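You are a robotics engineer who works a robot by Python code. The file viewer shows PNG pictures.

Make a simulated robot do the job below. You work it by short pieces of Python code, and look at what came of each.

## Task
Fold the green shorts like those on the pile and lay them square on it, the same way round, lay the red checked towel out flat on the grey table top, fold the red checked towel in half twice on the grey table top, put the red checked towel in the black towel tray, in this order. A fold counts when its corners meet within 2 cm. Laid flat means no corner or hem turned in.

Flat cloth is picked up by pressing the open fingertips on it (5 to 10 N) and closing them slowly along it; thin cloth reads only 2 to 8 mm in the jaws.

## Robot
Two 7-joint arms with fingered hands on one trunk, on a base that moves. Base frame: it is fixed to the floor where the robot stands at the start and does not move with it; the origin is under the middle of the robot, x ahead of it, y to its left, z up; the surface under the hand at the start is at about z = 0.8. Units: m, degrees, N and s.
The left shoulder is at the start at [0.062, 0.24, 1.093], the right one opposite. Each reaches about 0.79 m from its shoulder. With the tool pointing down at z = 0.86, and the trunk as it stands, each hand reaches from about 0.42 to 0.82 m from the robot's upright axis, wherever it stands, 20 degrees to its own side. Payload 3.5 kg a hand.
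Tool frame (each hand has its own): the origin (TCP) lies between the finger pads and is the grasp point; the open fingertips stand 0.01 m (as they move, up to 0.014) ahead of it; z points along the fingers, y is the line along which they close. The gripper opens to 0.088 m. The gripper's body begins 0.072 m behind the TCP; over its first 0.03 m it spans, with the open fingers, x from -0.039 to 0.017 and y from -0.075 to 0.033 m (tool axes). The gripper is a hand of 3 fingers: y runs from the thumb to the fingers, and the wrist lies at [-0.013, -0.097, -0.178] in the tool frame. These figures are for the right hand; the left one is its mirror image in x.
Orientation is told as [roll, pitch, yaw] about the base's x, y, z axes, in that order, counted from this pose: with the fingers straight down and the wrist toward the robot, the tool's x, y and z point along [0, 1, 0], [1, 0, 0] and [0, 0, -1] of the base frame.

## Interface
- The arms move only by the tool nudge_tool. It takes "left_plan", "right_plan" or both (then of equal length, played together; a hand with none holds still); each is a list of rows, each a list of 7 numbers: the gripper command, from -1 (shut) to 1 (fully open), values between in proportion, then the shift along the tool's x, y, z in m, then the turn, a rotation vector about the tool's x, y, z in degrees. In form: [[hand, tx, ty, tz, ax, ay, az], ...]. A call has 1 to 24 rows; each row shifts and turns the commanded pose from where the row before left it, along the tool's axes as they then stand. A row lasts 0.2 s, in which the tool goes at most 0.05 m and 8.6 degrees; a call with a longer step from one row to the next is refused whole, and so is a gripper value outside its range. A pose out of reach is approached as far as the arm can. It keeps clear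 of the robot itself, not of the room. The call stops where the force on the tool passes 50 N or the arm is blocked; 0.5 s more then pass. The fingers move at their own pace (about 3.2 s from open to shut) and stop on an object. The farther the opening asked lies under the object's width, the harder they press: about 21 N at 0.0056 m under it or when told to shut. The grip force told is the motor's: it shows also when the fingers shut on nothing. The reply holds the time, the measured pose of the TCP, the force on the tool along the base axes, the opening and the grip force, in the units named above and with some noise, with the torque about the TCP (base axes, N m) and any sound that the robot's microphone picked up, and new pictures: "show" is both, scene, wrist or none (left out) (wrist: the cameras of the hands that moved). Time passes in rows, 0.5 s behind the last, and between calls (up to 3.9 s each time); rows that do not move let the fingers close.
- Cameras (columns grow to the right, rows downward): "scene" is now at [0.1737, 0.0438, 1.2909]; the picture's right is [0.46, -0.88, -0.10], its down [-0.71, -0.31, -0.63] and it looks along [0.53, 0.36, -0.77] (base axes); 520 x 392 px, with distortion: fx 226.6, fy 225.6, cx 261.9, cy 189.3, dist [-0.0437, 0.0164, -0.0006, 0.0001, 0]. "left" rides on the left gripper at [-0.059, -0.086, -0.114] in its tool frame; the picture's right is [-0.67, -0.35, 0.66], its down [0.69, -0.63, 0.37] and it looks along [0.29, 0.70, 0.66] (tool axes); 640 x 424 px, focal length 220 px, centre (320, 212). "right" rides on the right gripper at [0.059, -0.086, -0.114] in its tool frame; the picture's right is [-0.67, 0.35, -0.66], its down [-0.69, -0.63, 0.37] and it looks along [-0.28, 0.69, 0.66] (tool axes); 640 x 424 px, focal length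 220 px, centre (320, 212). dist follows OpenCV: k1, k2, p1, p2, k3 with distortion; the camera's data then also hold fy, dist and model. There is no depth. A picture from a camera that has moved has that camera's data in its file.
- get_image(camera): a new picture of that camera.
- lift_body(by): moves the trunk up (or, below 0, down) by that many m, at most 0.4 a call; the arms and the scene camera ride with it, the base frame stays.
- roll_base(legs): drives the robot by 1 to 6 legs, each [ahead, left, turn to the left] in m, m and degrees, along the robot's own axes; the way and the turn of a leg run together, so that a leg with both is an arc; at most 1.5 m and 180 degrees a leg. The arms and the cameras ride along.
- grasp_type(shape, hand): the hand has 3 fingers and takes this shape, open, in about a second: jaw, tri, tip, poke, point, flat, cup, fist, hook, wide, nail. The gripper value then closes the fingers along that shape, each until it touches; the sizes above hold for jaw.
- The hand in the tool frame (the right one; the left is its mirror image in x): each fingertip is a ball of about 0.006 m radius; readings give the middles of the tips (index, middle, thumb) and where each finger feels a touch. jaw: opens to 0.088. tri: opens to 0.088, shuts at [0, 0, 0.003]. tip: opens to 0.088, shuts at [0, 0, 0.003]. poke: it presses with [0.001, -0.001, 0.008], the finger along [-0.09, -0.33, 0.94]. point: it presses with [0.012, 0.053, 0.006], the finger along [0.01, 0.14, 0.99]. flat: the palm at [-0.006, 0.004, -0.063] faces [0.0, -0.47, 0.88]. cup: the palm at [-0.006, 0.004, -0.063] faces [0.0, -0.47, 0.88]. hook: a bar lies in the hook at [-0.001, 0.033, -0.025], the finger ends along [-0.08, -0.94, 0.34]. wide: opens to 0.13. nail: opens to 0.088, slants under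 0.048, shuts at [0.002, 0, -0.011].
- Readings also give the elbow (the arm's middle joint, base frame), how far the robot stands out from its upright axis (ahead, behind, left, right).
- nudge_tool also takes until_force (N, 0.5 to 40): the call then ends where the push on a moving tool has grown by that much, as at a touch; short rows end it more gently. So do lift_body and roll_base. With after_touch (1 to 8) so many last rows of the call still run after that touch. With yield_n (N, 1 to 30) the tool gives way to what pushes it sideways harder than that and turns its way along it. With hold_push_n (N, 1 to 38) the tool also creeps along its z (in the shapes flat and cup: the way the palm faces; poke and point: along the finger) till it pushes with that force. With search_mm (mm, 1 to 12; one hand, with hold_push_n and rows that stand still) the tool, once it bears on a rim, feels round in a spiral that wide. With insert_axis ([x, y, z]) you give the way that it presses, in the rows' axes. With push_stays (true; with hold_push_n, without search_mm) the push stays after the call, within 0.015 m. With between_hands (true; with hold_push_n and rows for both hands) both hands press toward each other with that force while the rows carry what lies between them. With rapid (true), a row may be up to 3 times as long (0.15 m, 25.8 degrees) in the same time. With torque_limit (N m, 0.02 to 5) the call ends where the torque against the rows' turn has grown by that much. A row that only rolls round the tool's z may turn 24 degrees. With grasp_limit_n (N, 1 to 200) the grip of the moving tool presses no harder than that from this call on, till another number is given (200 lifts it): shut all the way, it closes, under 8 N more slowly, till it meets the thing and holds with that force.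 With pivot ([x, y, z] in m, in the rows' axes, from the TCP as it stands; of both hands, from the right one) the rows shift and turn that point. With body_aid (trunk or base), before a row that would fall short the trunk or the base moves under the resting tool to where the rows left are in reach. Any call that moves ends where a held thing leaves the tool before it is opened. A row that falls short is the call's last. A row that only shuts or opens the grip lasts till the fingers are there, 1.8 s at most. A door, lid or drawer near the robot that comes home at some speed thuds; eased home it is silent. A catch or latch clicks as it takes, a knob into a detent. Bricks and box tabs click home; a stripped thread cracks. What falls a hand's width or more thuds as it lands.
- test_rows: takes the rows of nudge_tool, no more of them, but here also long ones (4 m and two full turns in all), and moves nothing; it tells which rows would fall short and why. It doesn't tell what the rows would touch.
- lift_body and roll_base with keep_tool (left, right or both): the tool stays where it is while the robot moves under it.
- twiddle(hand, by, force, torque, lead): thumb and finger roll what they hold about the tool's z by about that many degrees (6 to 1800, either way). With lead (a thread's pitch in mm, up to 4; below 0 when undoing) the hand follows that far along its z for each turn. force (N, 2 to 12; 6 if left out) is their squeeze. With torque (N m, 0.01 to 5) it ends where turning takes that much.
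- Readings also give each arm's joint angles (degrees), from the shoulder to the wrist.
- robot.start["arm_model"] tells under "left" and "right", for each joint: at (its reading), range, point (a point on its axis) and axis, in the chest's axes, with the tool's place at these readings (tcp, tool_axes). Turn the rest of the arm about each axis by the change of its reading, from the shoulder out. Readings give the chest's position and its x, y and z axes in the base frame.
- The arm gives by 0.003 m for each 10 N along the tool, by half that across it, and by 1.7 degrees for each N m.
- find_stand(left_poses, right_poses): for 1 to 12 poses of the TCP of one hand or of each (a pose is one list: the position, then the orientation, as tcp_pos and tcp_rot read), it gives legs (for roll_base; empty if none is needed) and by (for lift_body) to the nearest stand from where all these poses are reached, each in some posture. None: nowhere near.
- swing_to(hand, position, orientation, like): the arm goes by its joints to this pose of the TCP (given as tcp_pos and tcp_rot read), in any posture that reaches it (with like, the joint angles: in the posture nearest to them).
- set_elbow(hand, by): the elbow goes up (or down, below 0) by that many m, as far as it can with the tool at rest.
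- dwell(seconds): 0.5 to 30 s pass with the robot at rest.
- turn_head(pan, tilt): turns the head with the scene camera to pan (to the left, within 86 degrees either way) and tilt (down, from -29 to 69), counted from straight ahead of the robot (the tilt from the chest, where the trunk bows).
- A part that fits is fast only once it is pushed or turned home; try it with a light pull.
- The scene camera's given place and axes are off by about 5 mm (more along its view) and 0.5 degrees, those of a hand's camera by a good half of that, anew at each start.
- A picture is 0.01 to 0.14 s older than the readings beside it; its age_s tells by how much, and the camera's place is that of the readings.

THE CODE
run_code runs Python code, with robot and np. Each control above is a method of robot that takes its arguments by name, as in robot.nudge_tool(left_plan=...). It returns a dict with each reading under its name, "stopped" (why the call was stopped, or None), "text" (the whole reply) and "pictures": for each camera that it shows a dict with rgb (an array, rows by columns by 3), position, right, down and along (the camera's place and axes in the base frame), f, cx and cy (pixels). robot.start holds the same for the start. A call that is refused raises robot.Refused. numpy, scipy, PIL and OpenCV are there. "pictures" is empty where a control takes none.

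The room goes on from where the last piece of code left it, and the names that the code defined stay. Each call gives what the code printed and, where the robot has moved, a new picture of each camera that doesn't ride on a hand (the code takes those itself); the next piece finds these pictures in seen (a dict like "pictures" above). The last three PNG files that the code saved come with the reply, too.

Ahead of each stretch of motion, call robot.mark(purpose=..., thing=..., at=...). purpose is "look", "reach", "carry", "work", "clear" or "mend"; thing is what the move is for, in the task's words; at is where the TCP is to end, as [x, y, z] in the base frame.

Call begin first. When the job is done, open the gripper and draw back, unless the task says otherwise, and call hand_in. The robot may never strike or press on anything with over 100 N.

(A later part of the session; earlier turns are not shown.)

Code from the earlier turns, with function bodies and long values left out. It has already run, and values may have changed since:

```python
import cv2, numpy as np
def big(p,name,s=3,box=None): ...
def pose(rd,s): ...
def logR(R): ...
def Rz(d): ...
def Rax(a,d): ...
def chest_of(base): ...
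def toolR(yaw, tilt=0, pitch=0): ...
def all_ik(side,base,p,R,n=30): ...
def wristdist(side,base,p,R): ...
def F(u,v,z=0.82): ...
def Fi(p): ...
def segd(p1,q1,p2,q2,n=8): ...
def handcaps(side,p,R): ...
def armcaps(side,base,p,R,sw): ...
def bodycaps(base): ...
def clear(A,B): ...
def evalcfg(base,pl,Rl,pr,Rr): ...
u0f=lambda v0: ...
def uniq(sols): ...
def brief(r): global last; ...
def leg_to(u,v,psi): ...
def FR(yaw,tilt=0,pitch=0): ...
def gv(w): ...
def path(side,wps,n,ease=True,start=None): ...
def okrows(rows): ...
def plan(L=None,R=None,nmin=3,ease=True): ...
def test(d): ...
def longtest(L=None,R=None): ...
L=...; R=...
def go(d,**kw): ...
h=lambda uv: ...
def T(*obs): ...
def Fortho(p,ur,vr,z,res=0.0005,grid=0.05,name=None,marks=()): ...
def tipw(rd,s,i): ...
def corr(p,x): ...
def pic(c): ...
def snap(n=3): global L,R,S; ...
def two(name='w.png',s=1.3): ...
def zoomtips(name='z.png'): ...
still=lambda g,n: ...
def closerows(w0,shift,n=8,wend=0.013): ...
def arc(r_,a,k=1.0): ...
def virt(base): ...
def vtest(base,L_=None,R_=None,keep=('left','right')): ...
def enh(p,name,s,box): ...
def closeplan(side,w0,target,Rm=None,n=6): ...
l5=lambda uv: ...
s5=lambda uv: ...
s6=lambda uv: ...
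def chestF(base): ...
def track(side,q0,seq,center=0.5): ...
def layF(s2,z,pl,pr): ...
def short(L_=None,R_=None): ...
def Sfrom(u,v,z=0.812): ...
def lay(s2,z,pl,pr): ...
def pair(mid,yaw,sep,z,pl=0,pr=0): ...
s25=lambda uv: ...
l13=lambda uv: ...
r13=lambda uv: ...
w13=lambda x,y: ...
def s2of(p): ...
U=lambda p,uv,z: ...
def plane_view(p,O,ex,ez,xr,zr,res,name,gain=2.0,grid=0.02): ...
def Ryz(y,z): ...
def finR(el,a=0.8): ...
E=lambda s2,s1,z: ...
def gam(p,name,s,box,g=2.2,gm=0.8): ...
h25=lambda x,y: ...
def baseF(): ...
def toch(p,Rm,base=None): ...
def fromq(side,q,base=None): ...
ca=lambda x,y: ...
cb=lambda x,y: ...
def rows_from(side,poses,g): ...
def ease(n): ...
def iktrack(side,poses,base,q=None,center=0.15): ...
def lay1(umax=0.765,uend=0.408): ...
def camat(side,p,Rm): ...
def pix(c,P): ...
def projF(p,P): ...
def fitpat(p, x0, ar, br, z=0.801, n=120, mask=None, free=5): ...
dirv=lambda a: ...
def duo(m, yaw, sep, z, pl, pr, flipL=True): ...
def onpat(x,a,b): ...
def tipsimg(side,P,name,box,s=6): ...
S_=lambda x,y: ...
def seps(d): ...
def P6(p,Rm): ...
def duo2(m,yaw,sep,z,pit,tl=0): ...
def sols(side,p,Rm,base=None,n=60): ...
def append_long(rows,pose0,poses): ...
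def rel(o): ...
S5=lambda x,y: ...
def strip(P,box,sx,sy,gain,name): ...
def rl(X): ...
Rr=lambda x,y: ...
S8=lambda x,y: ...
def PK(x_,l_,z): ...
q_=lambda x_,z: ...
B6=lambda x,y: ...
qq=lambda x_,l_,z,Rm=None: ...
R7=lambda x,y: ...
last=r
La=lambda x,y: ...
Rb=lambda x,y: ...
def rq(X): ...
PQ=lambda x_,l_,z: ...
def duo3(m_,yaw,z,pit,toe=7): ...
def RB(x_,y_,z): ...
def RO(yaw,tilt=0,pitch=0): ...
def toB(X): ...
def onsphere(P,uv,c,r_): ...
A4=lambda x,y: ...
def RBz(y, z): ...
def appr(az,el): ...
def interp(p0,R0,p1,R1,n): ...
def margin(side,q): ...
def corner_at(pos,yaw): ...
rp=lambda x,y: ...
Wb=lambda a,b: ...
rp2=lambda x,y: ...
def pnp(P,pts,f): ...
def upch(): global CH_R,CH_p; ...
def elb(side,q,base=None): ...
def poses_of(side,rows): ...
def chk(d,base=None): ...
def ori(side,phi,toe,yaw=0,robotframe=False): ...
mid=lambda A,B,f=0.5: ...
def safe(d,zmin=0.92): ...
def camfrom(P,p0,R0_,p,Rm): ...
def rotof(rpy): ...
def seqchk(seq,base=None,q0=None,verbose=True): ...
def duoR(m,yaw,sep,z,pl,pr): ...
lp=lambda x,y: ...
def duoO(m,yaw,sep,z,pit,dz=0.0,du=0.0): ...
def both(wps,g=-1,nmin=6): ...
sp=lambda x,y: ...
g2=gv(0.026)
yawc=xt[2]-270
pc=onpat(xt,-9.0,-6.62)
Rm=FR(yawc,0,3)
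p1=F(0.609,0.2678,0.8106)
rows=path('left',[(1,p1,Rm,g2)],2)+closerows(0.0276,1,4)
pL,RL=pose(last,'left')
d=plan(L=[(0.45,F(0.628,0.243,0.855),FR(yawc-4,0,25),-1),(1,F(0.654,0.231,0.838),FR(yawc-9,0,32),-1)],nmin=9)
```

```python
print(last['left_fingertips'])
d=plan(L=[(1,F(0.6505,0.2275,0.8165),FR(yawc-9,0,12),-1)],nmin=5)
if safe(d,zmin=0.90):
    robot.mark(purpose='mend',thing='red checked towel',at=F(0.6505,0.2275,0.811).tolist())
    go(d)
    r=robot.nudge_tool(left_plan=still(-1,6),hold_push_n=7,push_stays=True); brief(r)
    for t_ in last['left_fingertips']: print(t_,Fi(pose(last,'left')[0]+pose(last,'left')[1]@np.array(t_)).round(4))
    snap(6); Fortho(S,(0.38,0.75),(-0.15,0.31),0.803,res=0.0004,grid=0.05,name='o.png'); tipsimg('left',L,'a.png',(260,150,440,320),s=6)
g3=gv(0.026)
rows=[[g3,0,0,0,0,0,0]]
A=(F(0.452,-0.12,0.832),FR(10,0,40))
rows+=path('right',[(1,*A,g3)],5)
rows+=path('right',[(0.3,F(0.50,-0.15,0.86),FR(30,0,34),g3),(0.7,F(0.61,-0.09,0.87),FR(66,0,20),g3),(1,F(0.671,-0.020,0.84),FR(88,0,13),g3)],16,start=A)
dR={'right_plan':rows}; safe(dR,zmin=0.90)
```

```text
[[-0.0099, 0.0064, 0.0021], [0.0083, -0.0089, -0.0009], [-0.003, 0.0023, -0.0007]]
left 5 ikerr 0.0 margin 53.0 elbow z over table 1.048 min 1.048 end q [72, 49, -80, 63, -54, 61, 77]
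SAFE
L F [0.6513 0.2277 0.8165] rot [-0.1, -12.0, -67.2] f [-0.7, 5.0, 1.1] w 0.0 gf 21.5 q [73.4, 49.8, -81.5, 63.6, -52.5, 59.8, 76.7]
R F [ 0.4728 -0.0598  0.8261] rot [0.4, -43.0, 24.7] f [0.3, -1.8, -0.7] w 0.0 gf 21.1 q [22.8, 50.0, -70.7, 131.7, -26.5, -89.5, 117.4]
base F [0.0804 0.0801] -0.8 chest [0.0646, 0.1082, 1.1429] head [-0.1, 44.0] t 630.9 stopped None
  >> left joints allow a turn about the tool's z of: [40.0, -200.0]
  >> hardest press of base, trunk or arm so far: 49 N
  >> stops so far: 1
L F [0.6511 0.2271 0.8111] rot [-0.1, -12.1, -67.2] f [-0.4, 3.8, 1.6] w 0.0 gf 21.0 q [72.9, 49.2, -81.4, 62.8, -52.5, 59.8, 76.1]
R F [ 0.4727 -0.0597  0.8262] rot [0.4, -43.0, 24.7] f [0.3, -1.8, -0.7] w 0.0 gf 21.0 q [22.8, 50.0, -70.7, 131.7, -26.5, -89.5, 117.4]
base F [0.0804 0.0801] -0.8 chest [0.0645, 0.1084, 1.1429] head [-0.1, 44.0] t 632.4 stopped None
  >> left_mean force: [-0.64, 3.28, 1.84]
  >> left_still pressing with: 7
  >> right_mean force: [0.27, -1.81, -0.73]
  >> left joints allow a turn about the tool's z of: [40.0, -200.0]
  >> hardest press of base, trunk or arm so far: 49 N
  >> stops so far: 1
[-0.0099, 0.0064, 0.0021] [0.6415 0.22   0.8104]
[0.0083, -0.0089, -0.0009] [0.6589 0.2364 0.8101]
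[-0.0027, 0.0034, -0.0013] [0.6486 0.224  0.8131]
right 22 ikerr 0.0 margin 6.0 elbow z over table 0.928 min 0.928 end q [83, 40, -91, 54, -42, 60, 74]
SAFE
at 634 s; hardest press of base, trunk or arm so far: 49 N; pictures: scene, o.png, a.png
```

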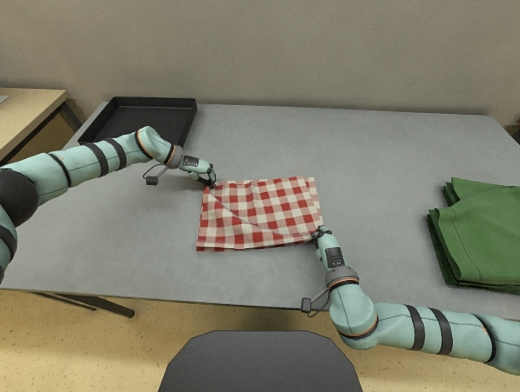

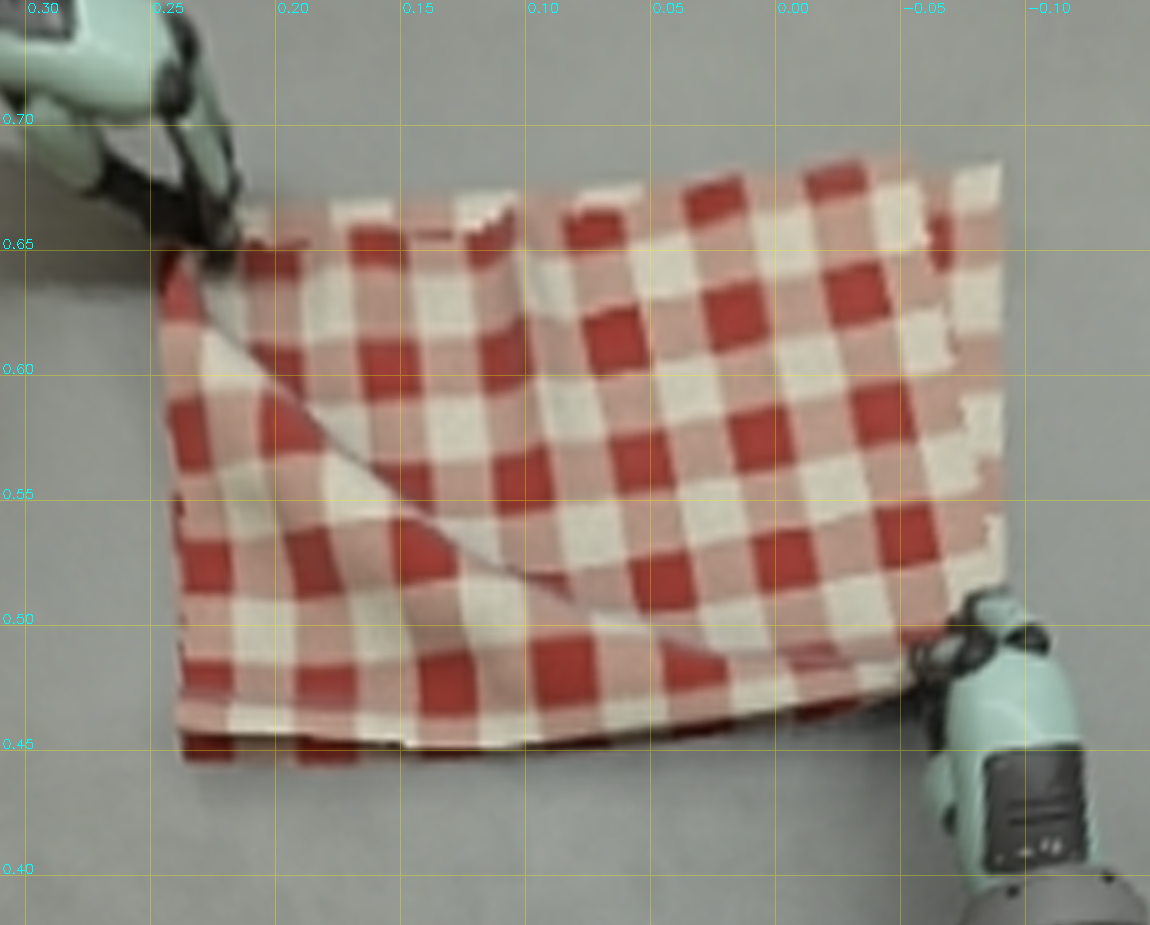

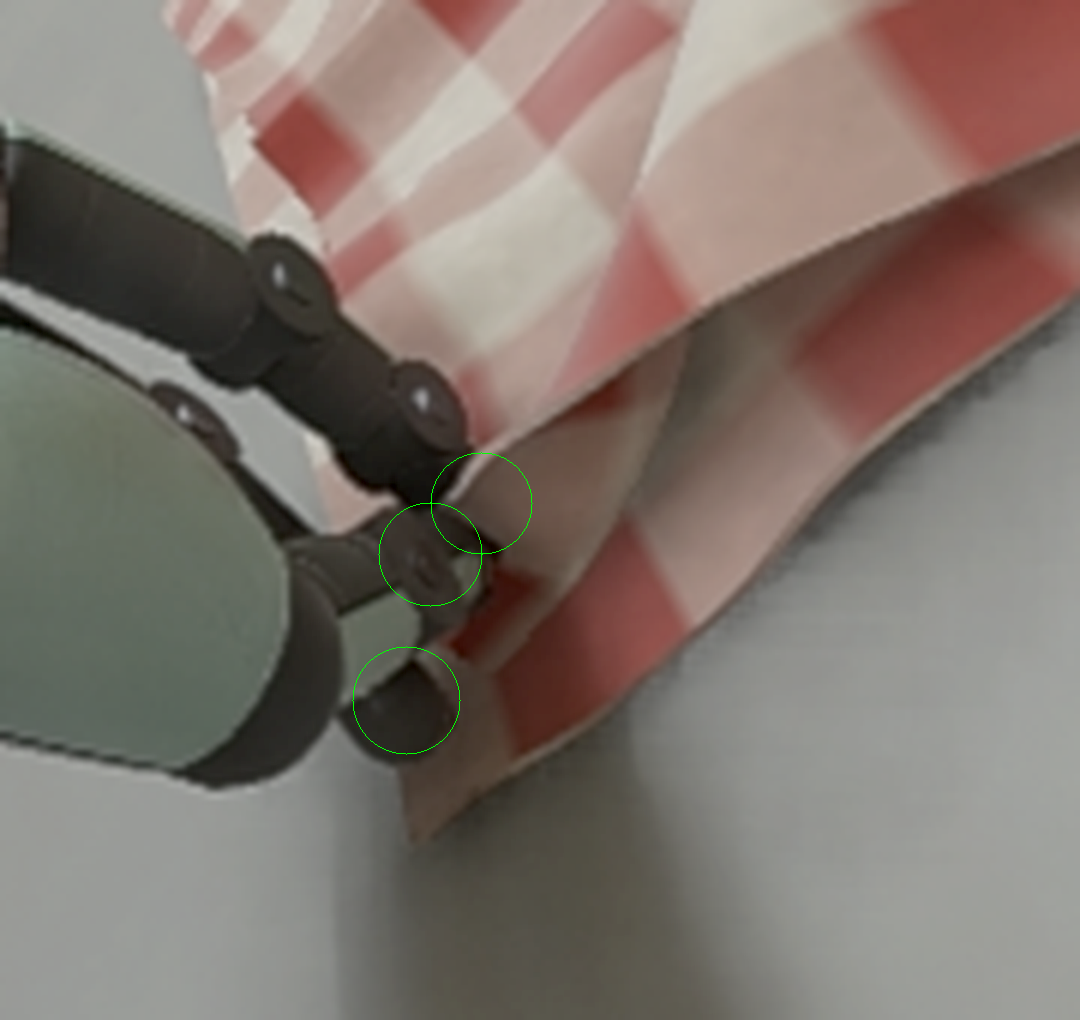

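```python
robot.mark(purpose='mend',thing='red checked towel',at=F(0.671,-0.02,0.812).tolist())
go(dR); print(last['left_elbow'],last['right_elbow'])
snap(6); Fortho(S,(0.38,0.75),(-0.15,0.31),0.803,res=0.0004,grid=0.05,name='o.png'); tipsimg('right',R,'a.png',(180,100,420,380),s=4)
for t_ in last['right_fingertips']: print(t_,Fi(pose(last,'right')[0]+pose(last,'right')[1]@np.array(t_)).round(4))
```

```text
L F [0.6515 0.2256 0.8088] rot [-0.1, -12.2, -67.2] f [0.1, 3.1, 5.7] w 0.0 gf 20.6 q [72.7, 48.9, -81.3, 62.6, -52.4, 59.6, 76.0]
R F [ 0.6714 -0.0202  0.8408] rot [-0.2, -13.2, 107.8] f [-0.7, -0.7, -1.3] w 0.0268 gf 0.0 q [76.3, 40.6, -76.3, 56.0, -59.4, 64.2, 80.1]
base F [0.0804 0.0801] -0.8 chest [0.0651, 0.1082, 1.1426] head [-0.1, 44.0] t 639.4 stopped None
  >> left_still pressing with: 7
  >> right joints allow a turn about the tool's z of: [30.0, -20.0]
  >> hardest press of base, trunk or arm so far: 49 N
  >> stops so far: 1
[0.23, 0.576, 1.078] [0.49, -0.107, 1.078]
[0.0055, 0.0186, 0.0037] [ 0.6666 -0.0011  0.8414]
[-0.0087, 0.0196, 0.0025] [ 0.6808 -0.0009  0.8429]
[0.0001, -0.0192, 0.0024] [ 0.6706 -0.0384  0.8341]
at 639 s; hardest press of base, trunk or arm so far: 49 N; pictures: scene, o.png, a.png
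```

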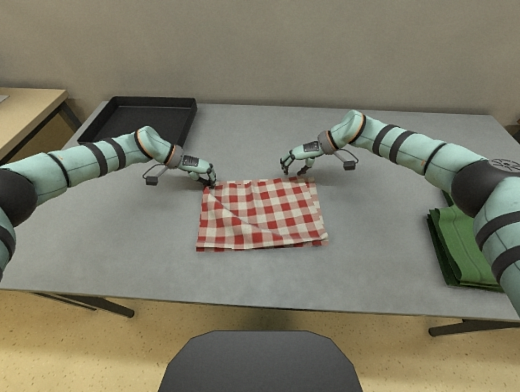

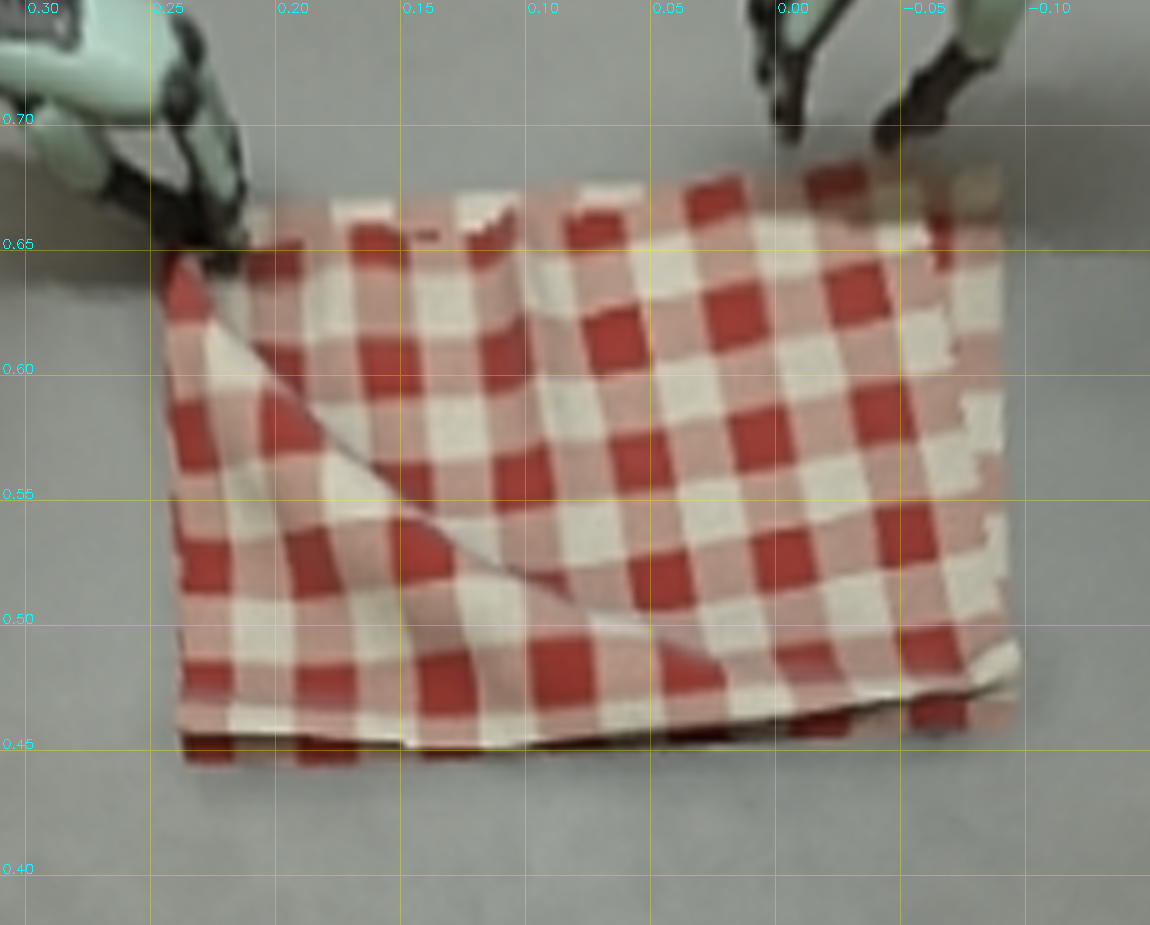

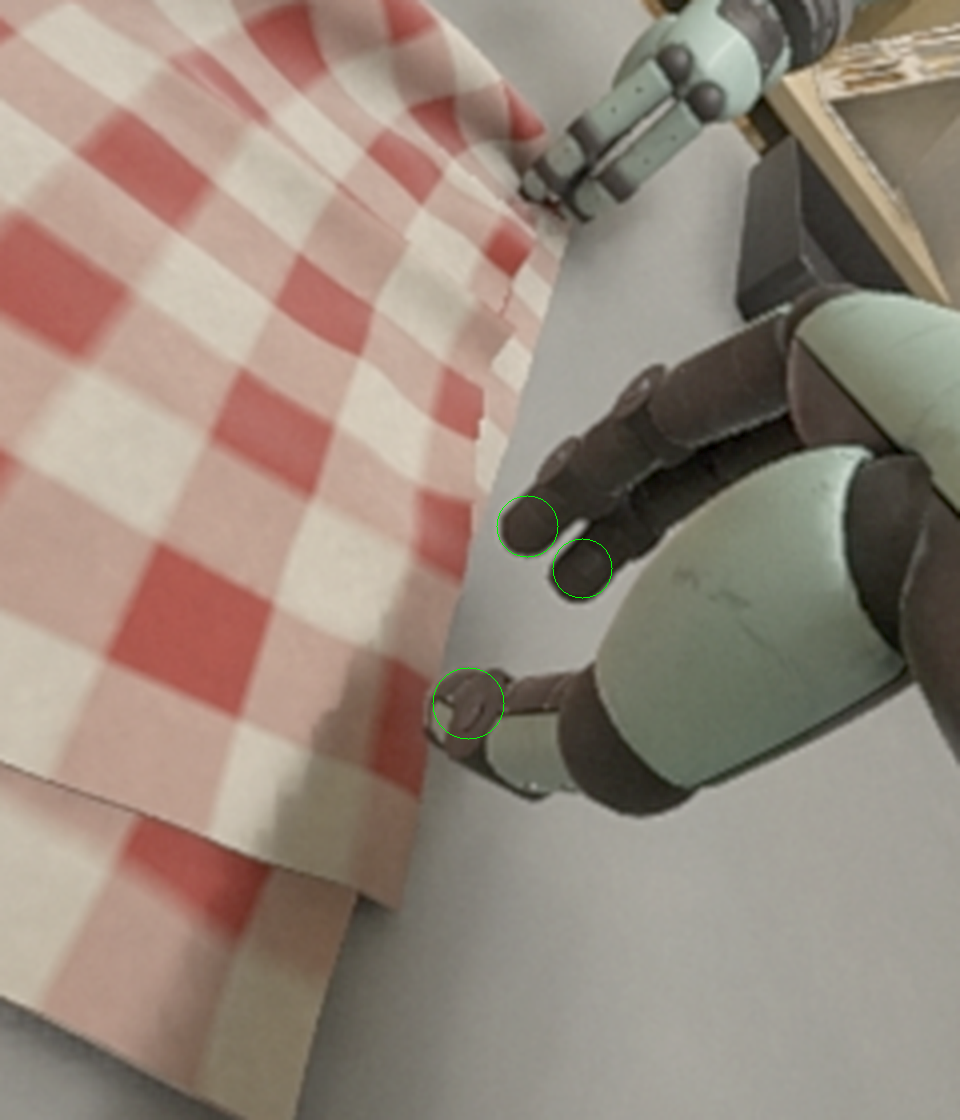

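```python
pR,RR=pose(last,'right')
d=plan(R=[(1,F(0.6714,-0.0202,0.8175),RR,g3)],nmin=4); go(d)
pR,RR=pose(last,'right'); step=RR.T@F(-0.0002,-0.003,0)
rows=still(g3,4)+[[g3,*step,0,0,0]]*5
r=robot.nudge_tool(right_plan=rows,hold_push_n=4); brief(r)
for t_ in last['right_fingertips']: print(t_,Fi(pose(last,'right')[0]+pose(last,'right')[1]@np.array(t_)).round(4))
snap(6); Fortho(S,(0.38,0.75),(-0.15,0.31),0.803,res=0.0004,grid=0.05,name='o.png'); tipsimg('right',R,'a.png',(180,100,420,380),s=4);
```

```text
L F [0.6515 0.2256 0.8088] rot [-0.1, -12.2, -67.2] f [0.0, 2.4, 5.9] w 0.0 gf 20.5 q [72.7, 48.9, -81.3, 62.6, -52.4, 59.6, 76.0]
R F [ 0.6715 -0.0206  0.8178] rot [-0.1, -13.2, 107.8] f [0.1, -0.1, -0.8] w 0.0268 gf 0.1 q [74.4, 38.2, -76.1, 52.2, -59.1, 64.4, 77.0]
base F [0.0804 0.0801] -0.8 chest [0.0652, 0.1086, 1.1426] head [-0.1, 44.0] t 640.5 stopped None
  >> left_still pressing with: 7
  >> right joints allow a turn about the tool's z of: [30.0, -20.0]
  >> hardest press of base, trunk or arm so far: 49 N
  >> stops so far: 1
L F [0.6514 0.2257 0.8087] rot [-0.1, -12.3, -67.2] f [1.0, 1.1, 7.0] w 0.0 gf 20.9 q [72.7, 48.7, -81.3, 62.2, -52.3, 59.8, 75.7]
R F [ 0.6703 -0.0328  0.8155] rot [-0.1, -13.3, 107.8] f [-1.7, 2.8, 4.0] w 0.0256 gf 0.1 q [73.8, 39.1, -76.0, 51.7, -58.9, 65.6, 75.1]
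base F [0.0804 0.0801] -0.8 chest [0.064, 0.1086, 1.1427] head [-0.1, 44.0] t 642.8 stopped None
  >> left_still pressing with: 7
  >> right joints allow a turn about the tool's z of: [30.0, -20.0]
  >> hardest press of base, trunk or arm so far: 49 N
  >> stops so far: 1
[0.0055, 0.0186, 0.0037] [ 0.6655 -0.0137  0.8162]
[-0.0087, 0.0196, 0.0025] [ 0.6797 -0.0135  0.8176]
[-0.0008, -0.0161, 0.0023] [ 0.6705 -0.048   0.8096]
at 643 s; hardest press of base, trunk or arm so far: 49 N; pictures: scene, o.png, a.png
```

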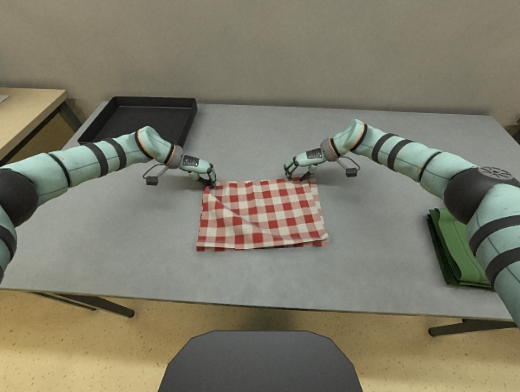

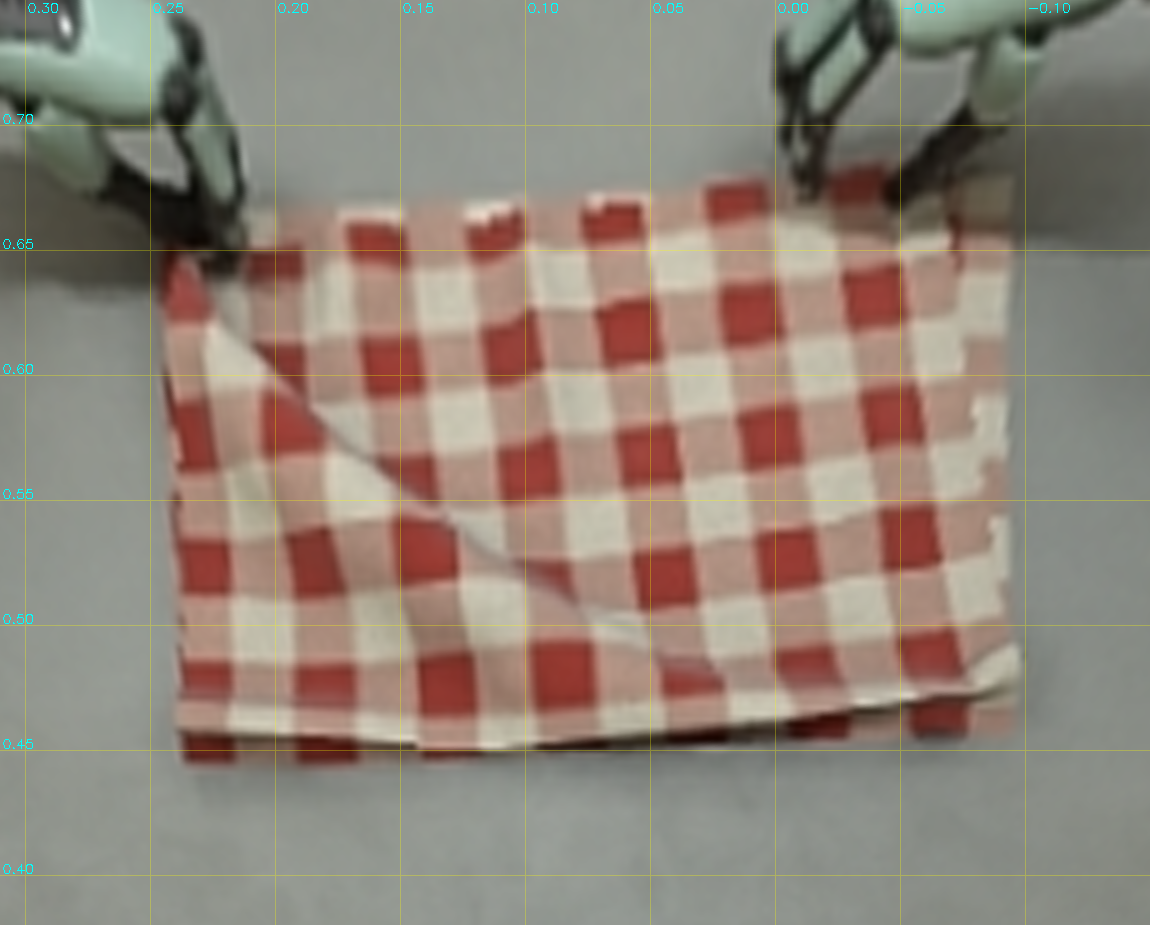

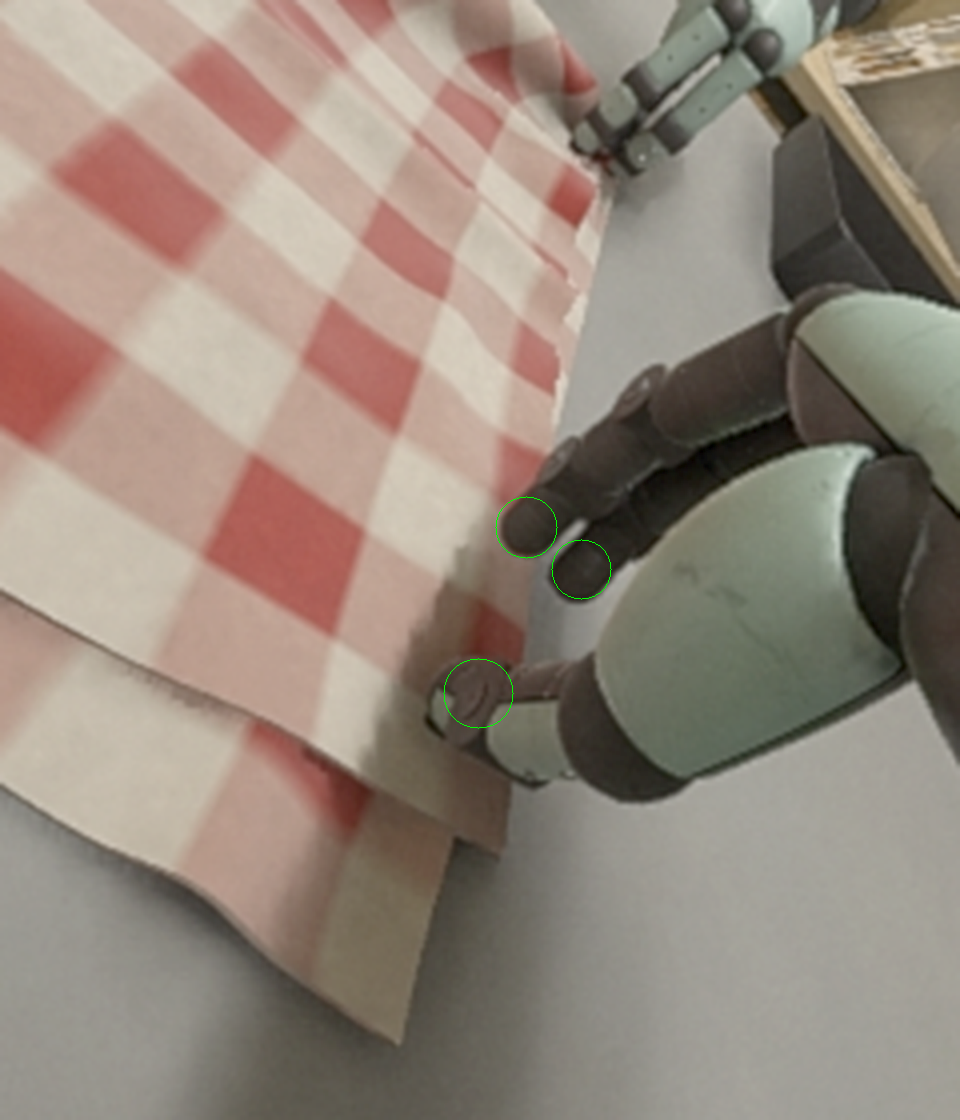

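```python
pR,RR=pose(last,'right'); step=RR.T@F(-0.0002,-0.0029,0)
rows=[[g3,*step,0,0,0]]*9
r=robot.nudge_tool(right_plan=rows,hold_push_n=3.5); brief(r)
for t_ in last['right_fingertips']: print(t_,Fi(pose(last,'right')[0]+pose(last,'right')[1]@np.array(t_)).round(4))
snap(6); Fortho(S,(0.38,0.75),(-0.15,0.31),0.803,res=0.0004,grid=0.05,name='o.png'); tipsimg('right',R,'a.png',(180,100,420,380),s=4); tipsimg('left',L,'b.png',(260,150,440,320),s=5);
```

```text
L F [0.6516 0.2255 0.8087] rot [-0.1, -12.3, -67.2] f [1.9, 0.3, 6.9] w 0.0 gf 21.3 q [72.7, 48.6, -81.3, 62.2, -52.3, 59.8, 75.8]
R F [ 0.6686 -0.0577  0.8154] rot [-0.1, -13.3, 107.8] f [-1.8, 5.6, 5.9] w 0.029 gf 0.0 q [72.8, 41.7, -75.6, 51.9, -58.5, 67.8, 72.3]
base F [0.0804 0.0801] -0.8 chest [0.0639, 0.1088, 1.1426] head [-0.1, 44.0] t 645.2 stopped None
  >> left_still pressing with: 7
  >> right joints allow a turn about the tool's z of: [40.0, -20.0]
  >> hardest press of base, trunk or arm so far: 49 N
  >> stops so far: 1
[0.0055, 0.0186, 0.0037] [ 0.6638 -0.0386  0.8161]
[-0.0087, 0.0196, 0.0025] [ 0.678  -0.0384  0.8175]
[-0.0001, -0.0186, 0.0025] [ 0.668  -0.0752  0.8087]
at 645 s; hardest press of base, trunk or arm so far: 49 N; pictures: scene, o.png, a.png, b.png
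```

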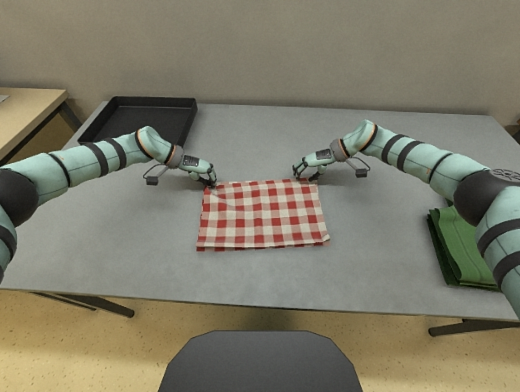

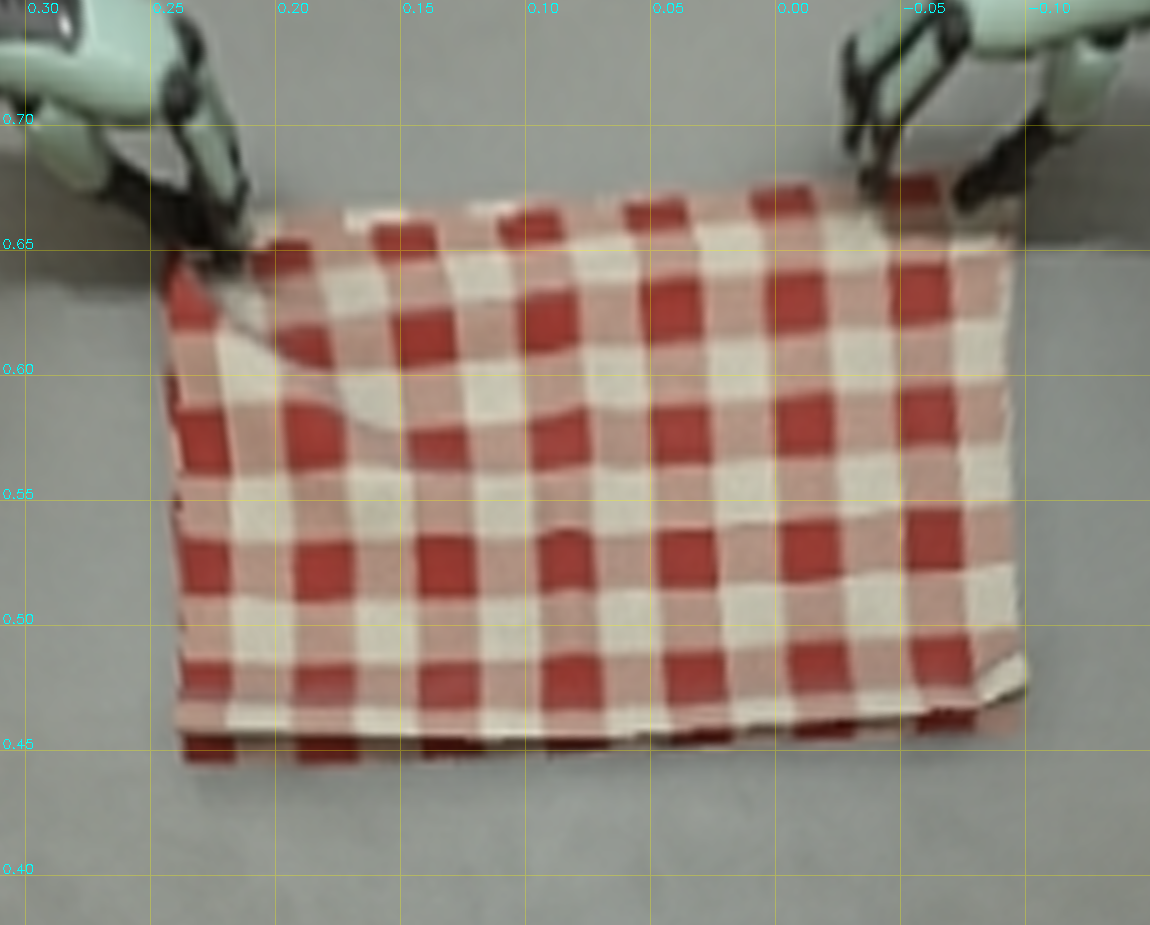

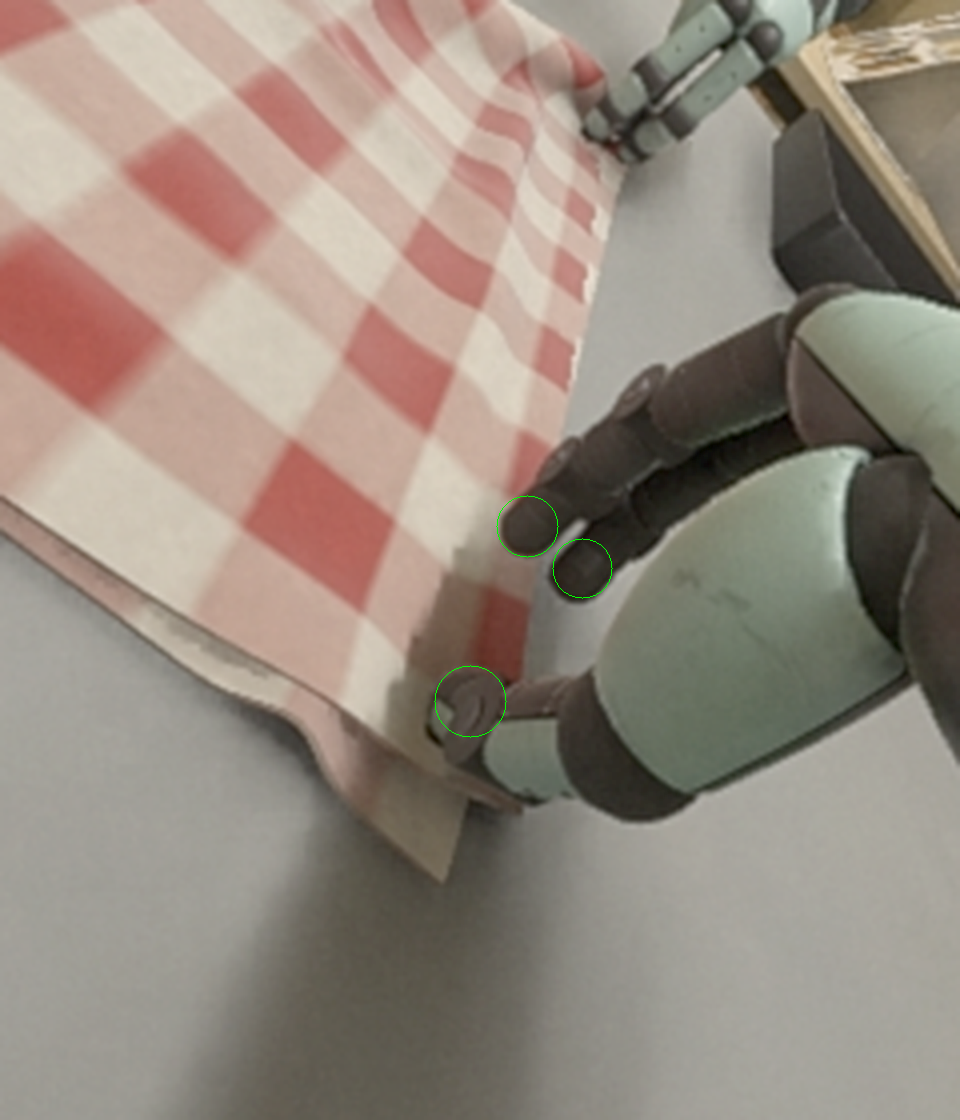

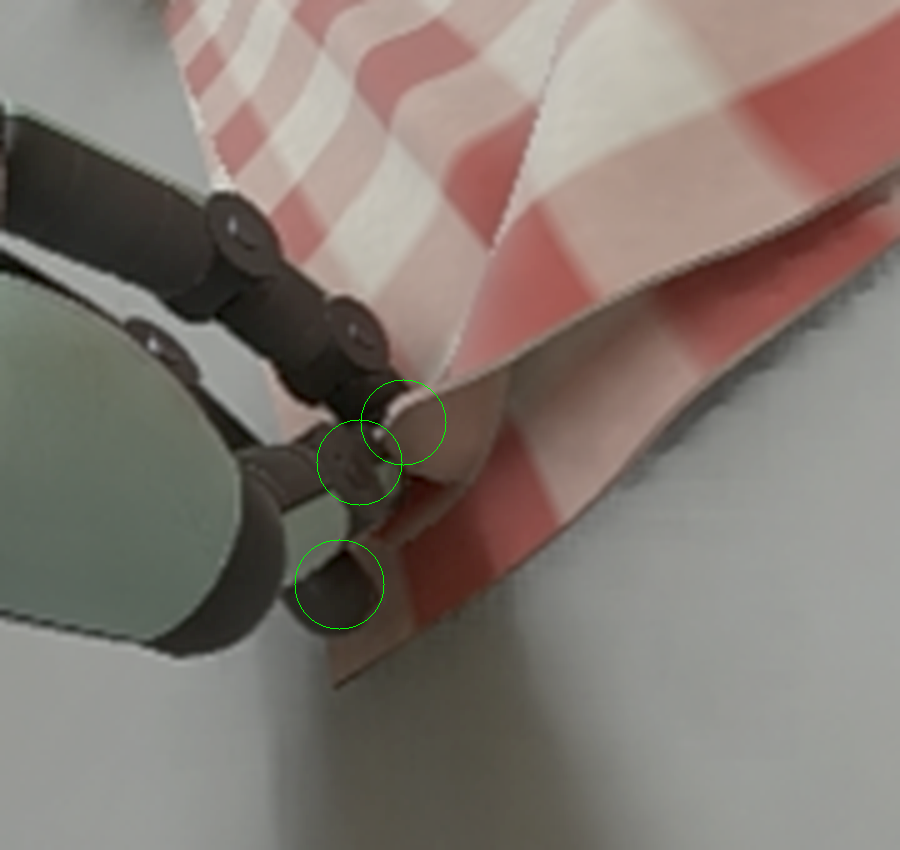

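```python
g4=gv(0.02)
A=(F(0.661,0.2305,0.820),FR(yawc-6,0,36))
rows=path('left',[(0.4,F(0.654,0.227,0.824),FR(yawc-8,0,22),-1),(1,*A,-1)],6)+[[g4,0,0,0,0,0,0]]
Bp=(F(0.661,0.252,0.824),FR(yawc-6,0,34))
rows+=path('left',[(1,*Bp,g4)],3,start=A)
rows+=path('left',[(1,F(0.645,0.255,0.875),FR(-88,0,12),gv(0.0395))],6,start=Bp)
pR,RR=pose(last,'right')
rr=still(g3,7)+path('right',[(0.3,pR+[0,0,0.025],RR,g3),(1,F(0.60,-0.085,0.885),FR(90,0,8),gv(0.0395))],9)
d={'left_plan':rows,'right_plan':rr}
if safe(d,zmin=0.90):
    robot.mark(purpose='clear',thing='red checked towel',at=F(0.645,0.255,0.875).tolist())
    go(d)
    snap(8); Fortho(S,(0.38,0.75),(-0.15,0.31),0.803,res=0.0004,grid=0.05,name='o.png'); two('w.png',1.3)
```

```text
left 16 ikerr 0.0 margin 45.0 elbow z over table 1.023 min 1.023 end q [75, 58, -77, 70, -57, 66, 79]
right 16 ikerr 0.0 margin 49.0 elbow z over table 1.059 min 1.059 end q [75, 61, -76, 85, -66, 62, 92]
SAFE
L F [0.6447 0.255  0.8725] rot [-0.3, -11.7, -67.9] f [0.0, 1.3, -1.1] w 0.038 gf 0.0 q [76.9, 58.3, -80.4, 71.4, -54.3, 64.0, 79.6]
R F [ 0.5999 -0.0871  0.882 ] rot [0.1, -7.7, 109.8] f [-0.5, -0.2, -1.3] w 0.0386 gf 0.1 q [76.9, 62.2, -78.6, 85.6, -63.3, 60.0, 91.4]
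base F [0.0804 0.0801] -0.8 chest [0.0657, 0.1086, 1.1425] head [-0.1, 44.0] t 649.5 stopped None
  >> left joints allow a turn about the tool's z of: [70.0, -40.0]
  >> right joints allow a turn about the tool's z of: [30.0, -360.0]
  >> hardest press of base, trunk or arm so far: 49 N
  >> stops so far: 1
at 649 s; hardest press of base, trunk or arm so far: 49 N; pictures: scene, o.png, w.png
```

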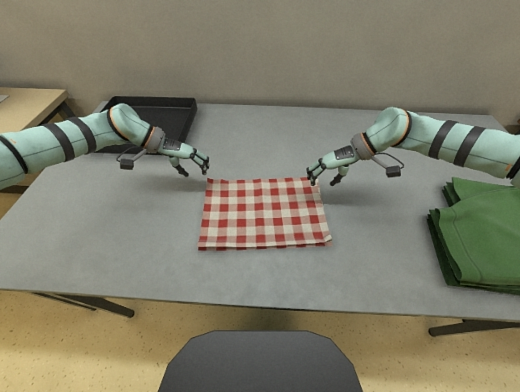

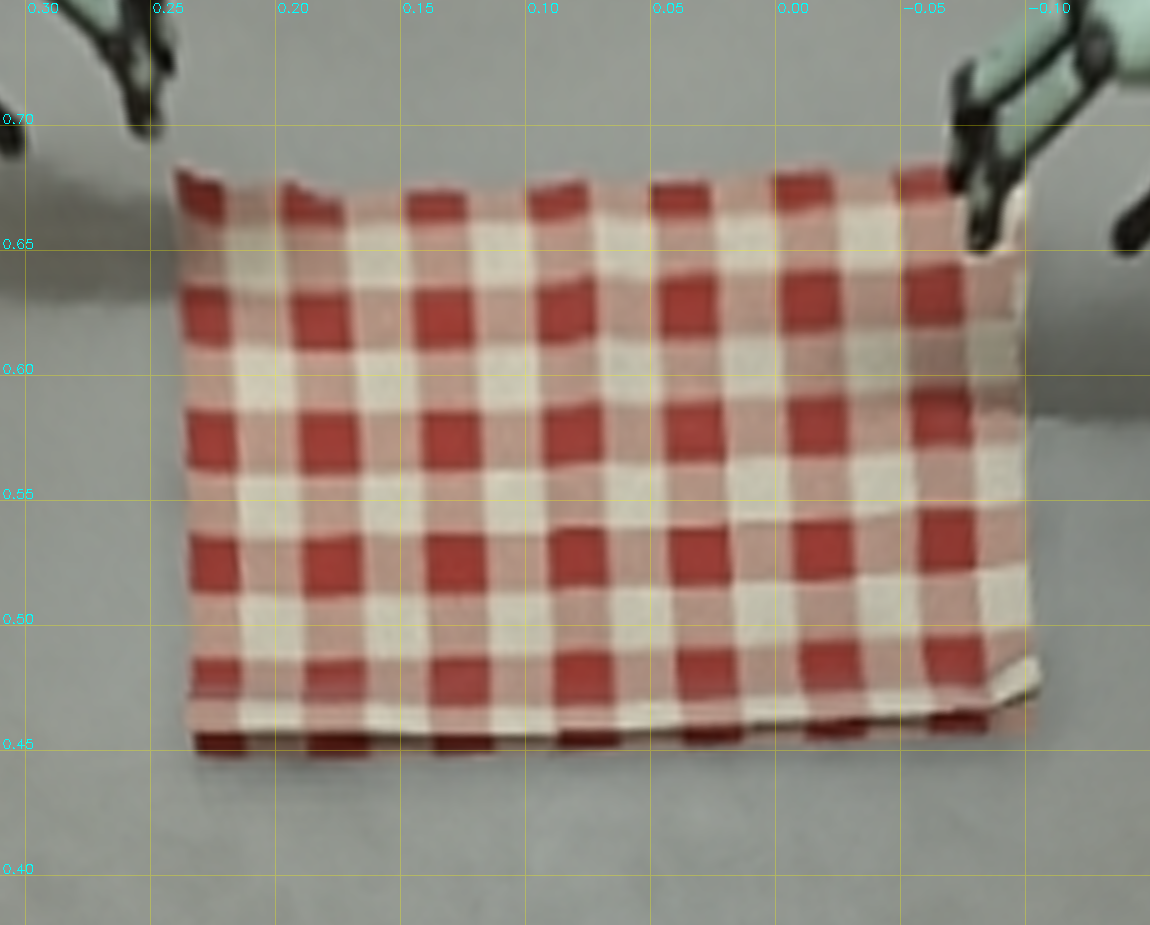

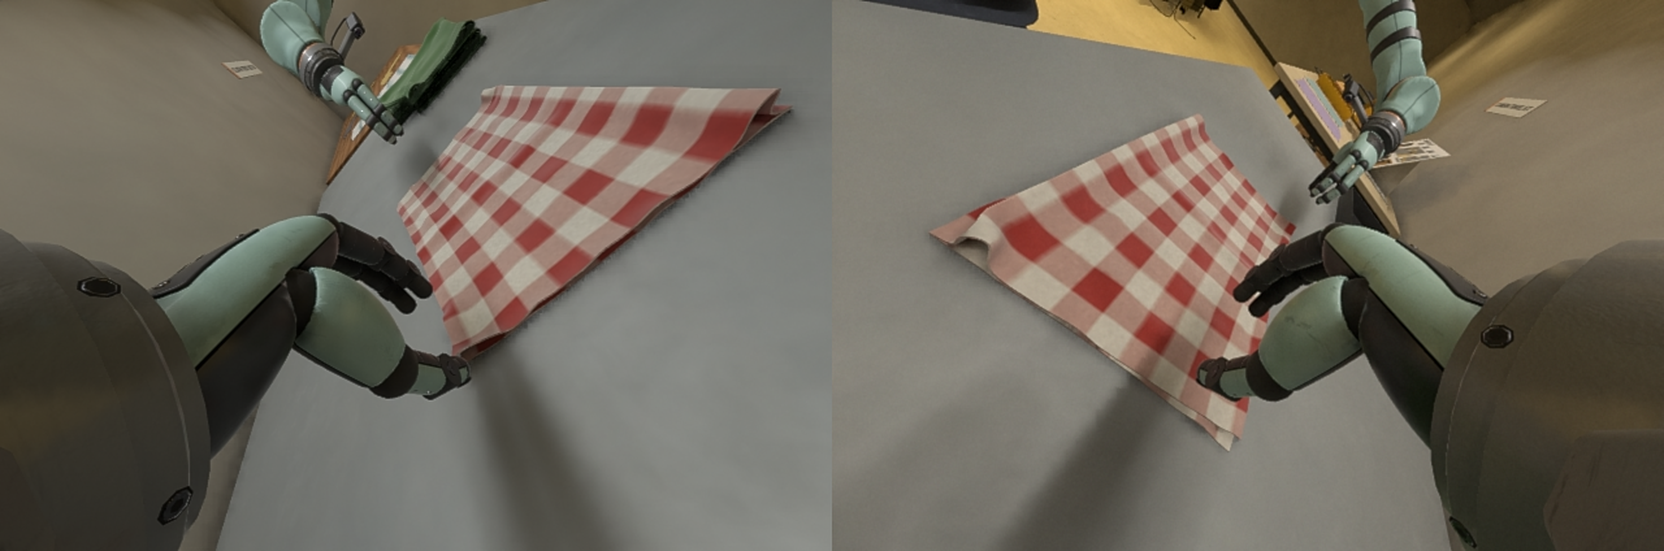

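```python
gam(R,'a.png',12,(270,290,340,360),g=1.6); gam(L,'b.png',12,(325,235,405,305),g=1.6); gam(L,'c.png',5,(500,45,630,150),g=1.5)
print('right: top',U(R,((1243-832)/1.3-0.5,438/1.3-0.5),0.805).round(4),'bottom',U(R,((1230-832)/1.3-0.5,451/1.3-0.5),0.801).round(4))
print('tip',T((S,(207.3,177.6)),(R,((1293-832)/1.3-0.5,224/1.3-0.5))))
xh,c_=fitpat(S,(0.442,0.065,181.8,0.0247,-0.0247),(-9,-2),(-6.3,5.5),z=0.804,free=5); print(xh.round(4),c_,onpat(xh,-9.63,-6.78),onpat(xh,-9.63,6.78))
```

```text
right: top [ 0.6855 -0.0918  0.805 ] bottom [ 0.68   -0.1036  0.801 ]
tip (array([0.6641, 0.2329, 0.8187]), [0.0035, 0.0035])
[  0.441    0.0635 182.2507   0.0246  -0.0245] 0.9423251455753522 [0.6708 0.2387] [ 0.6838 -0.093 ]
at 649 s; hardest press of base, trunk or arm so far: 49 N; pictures: a.png, b.png, c.png
```

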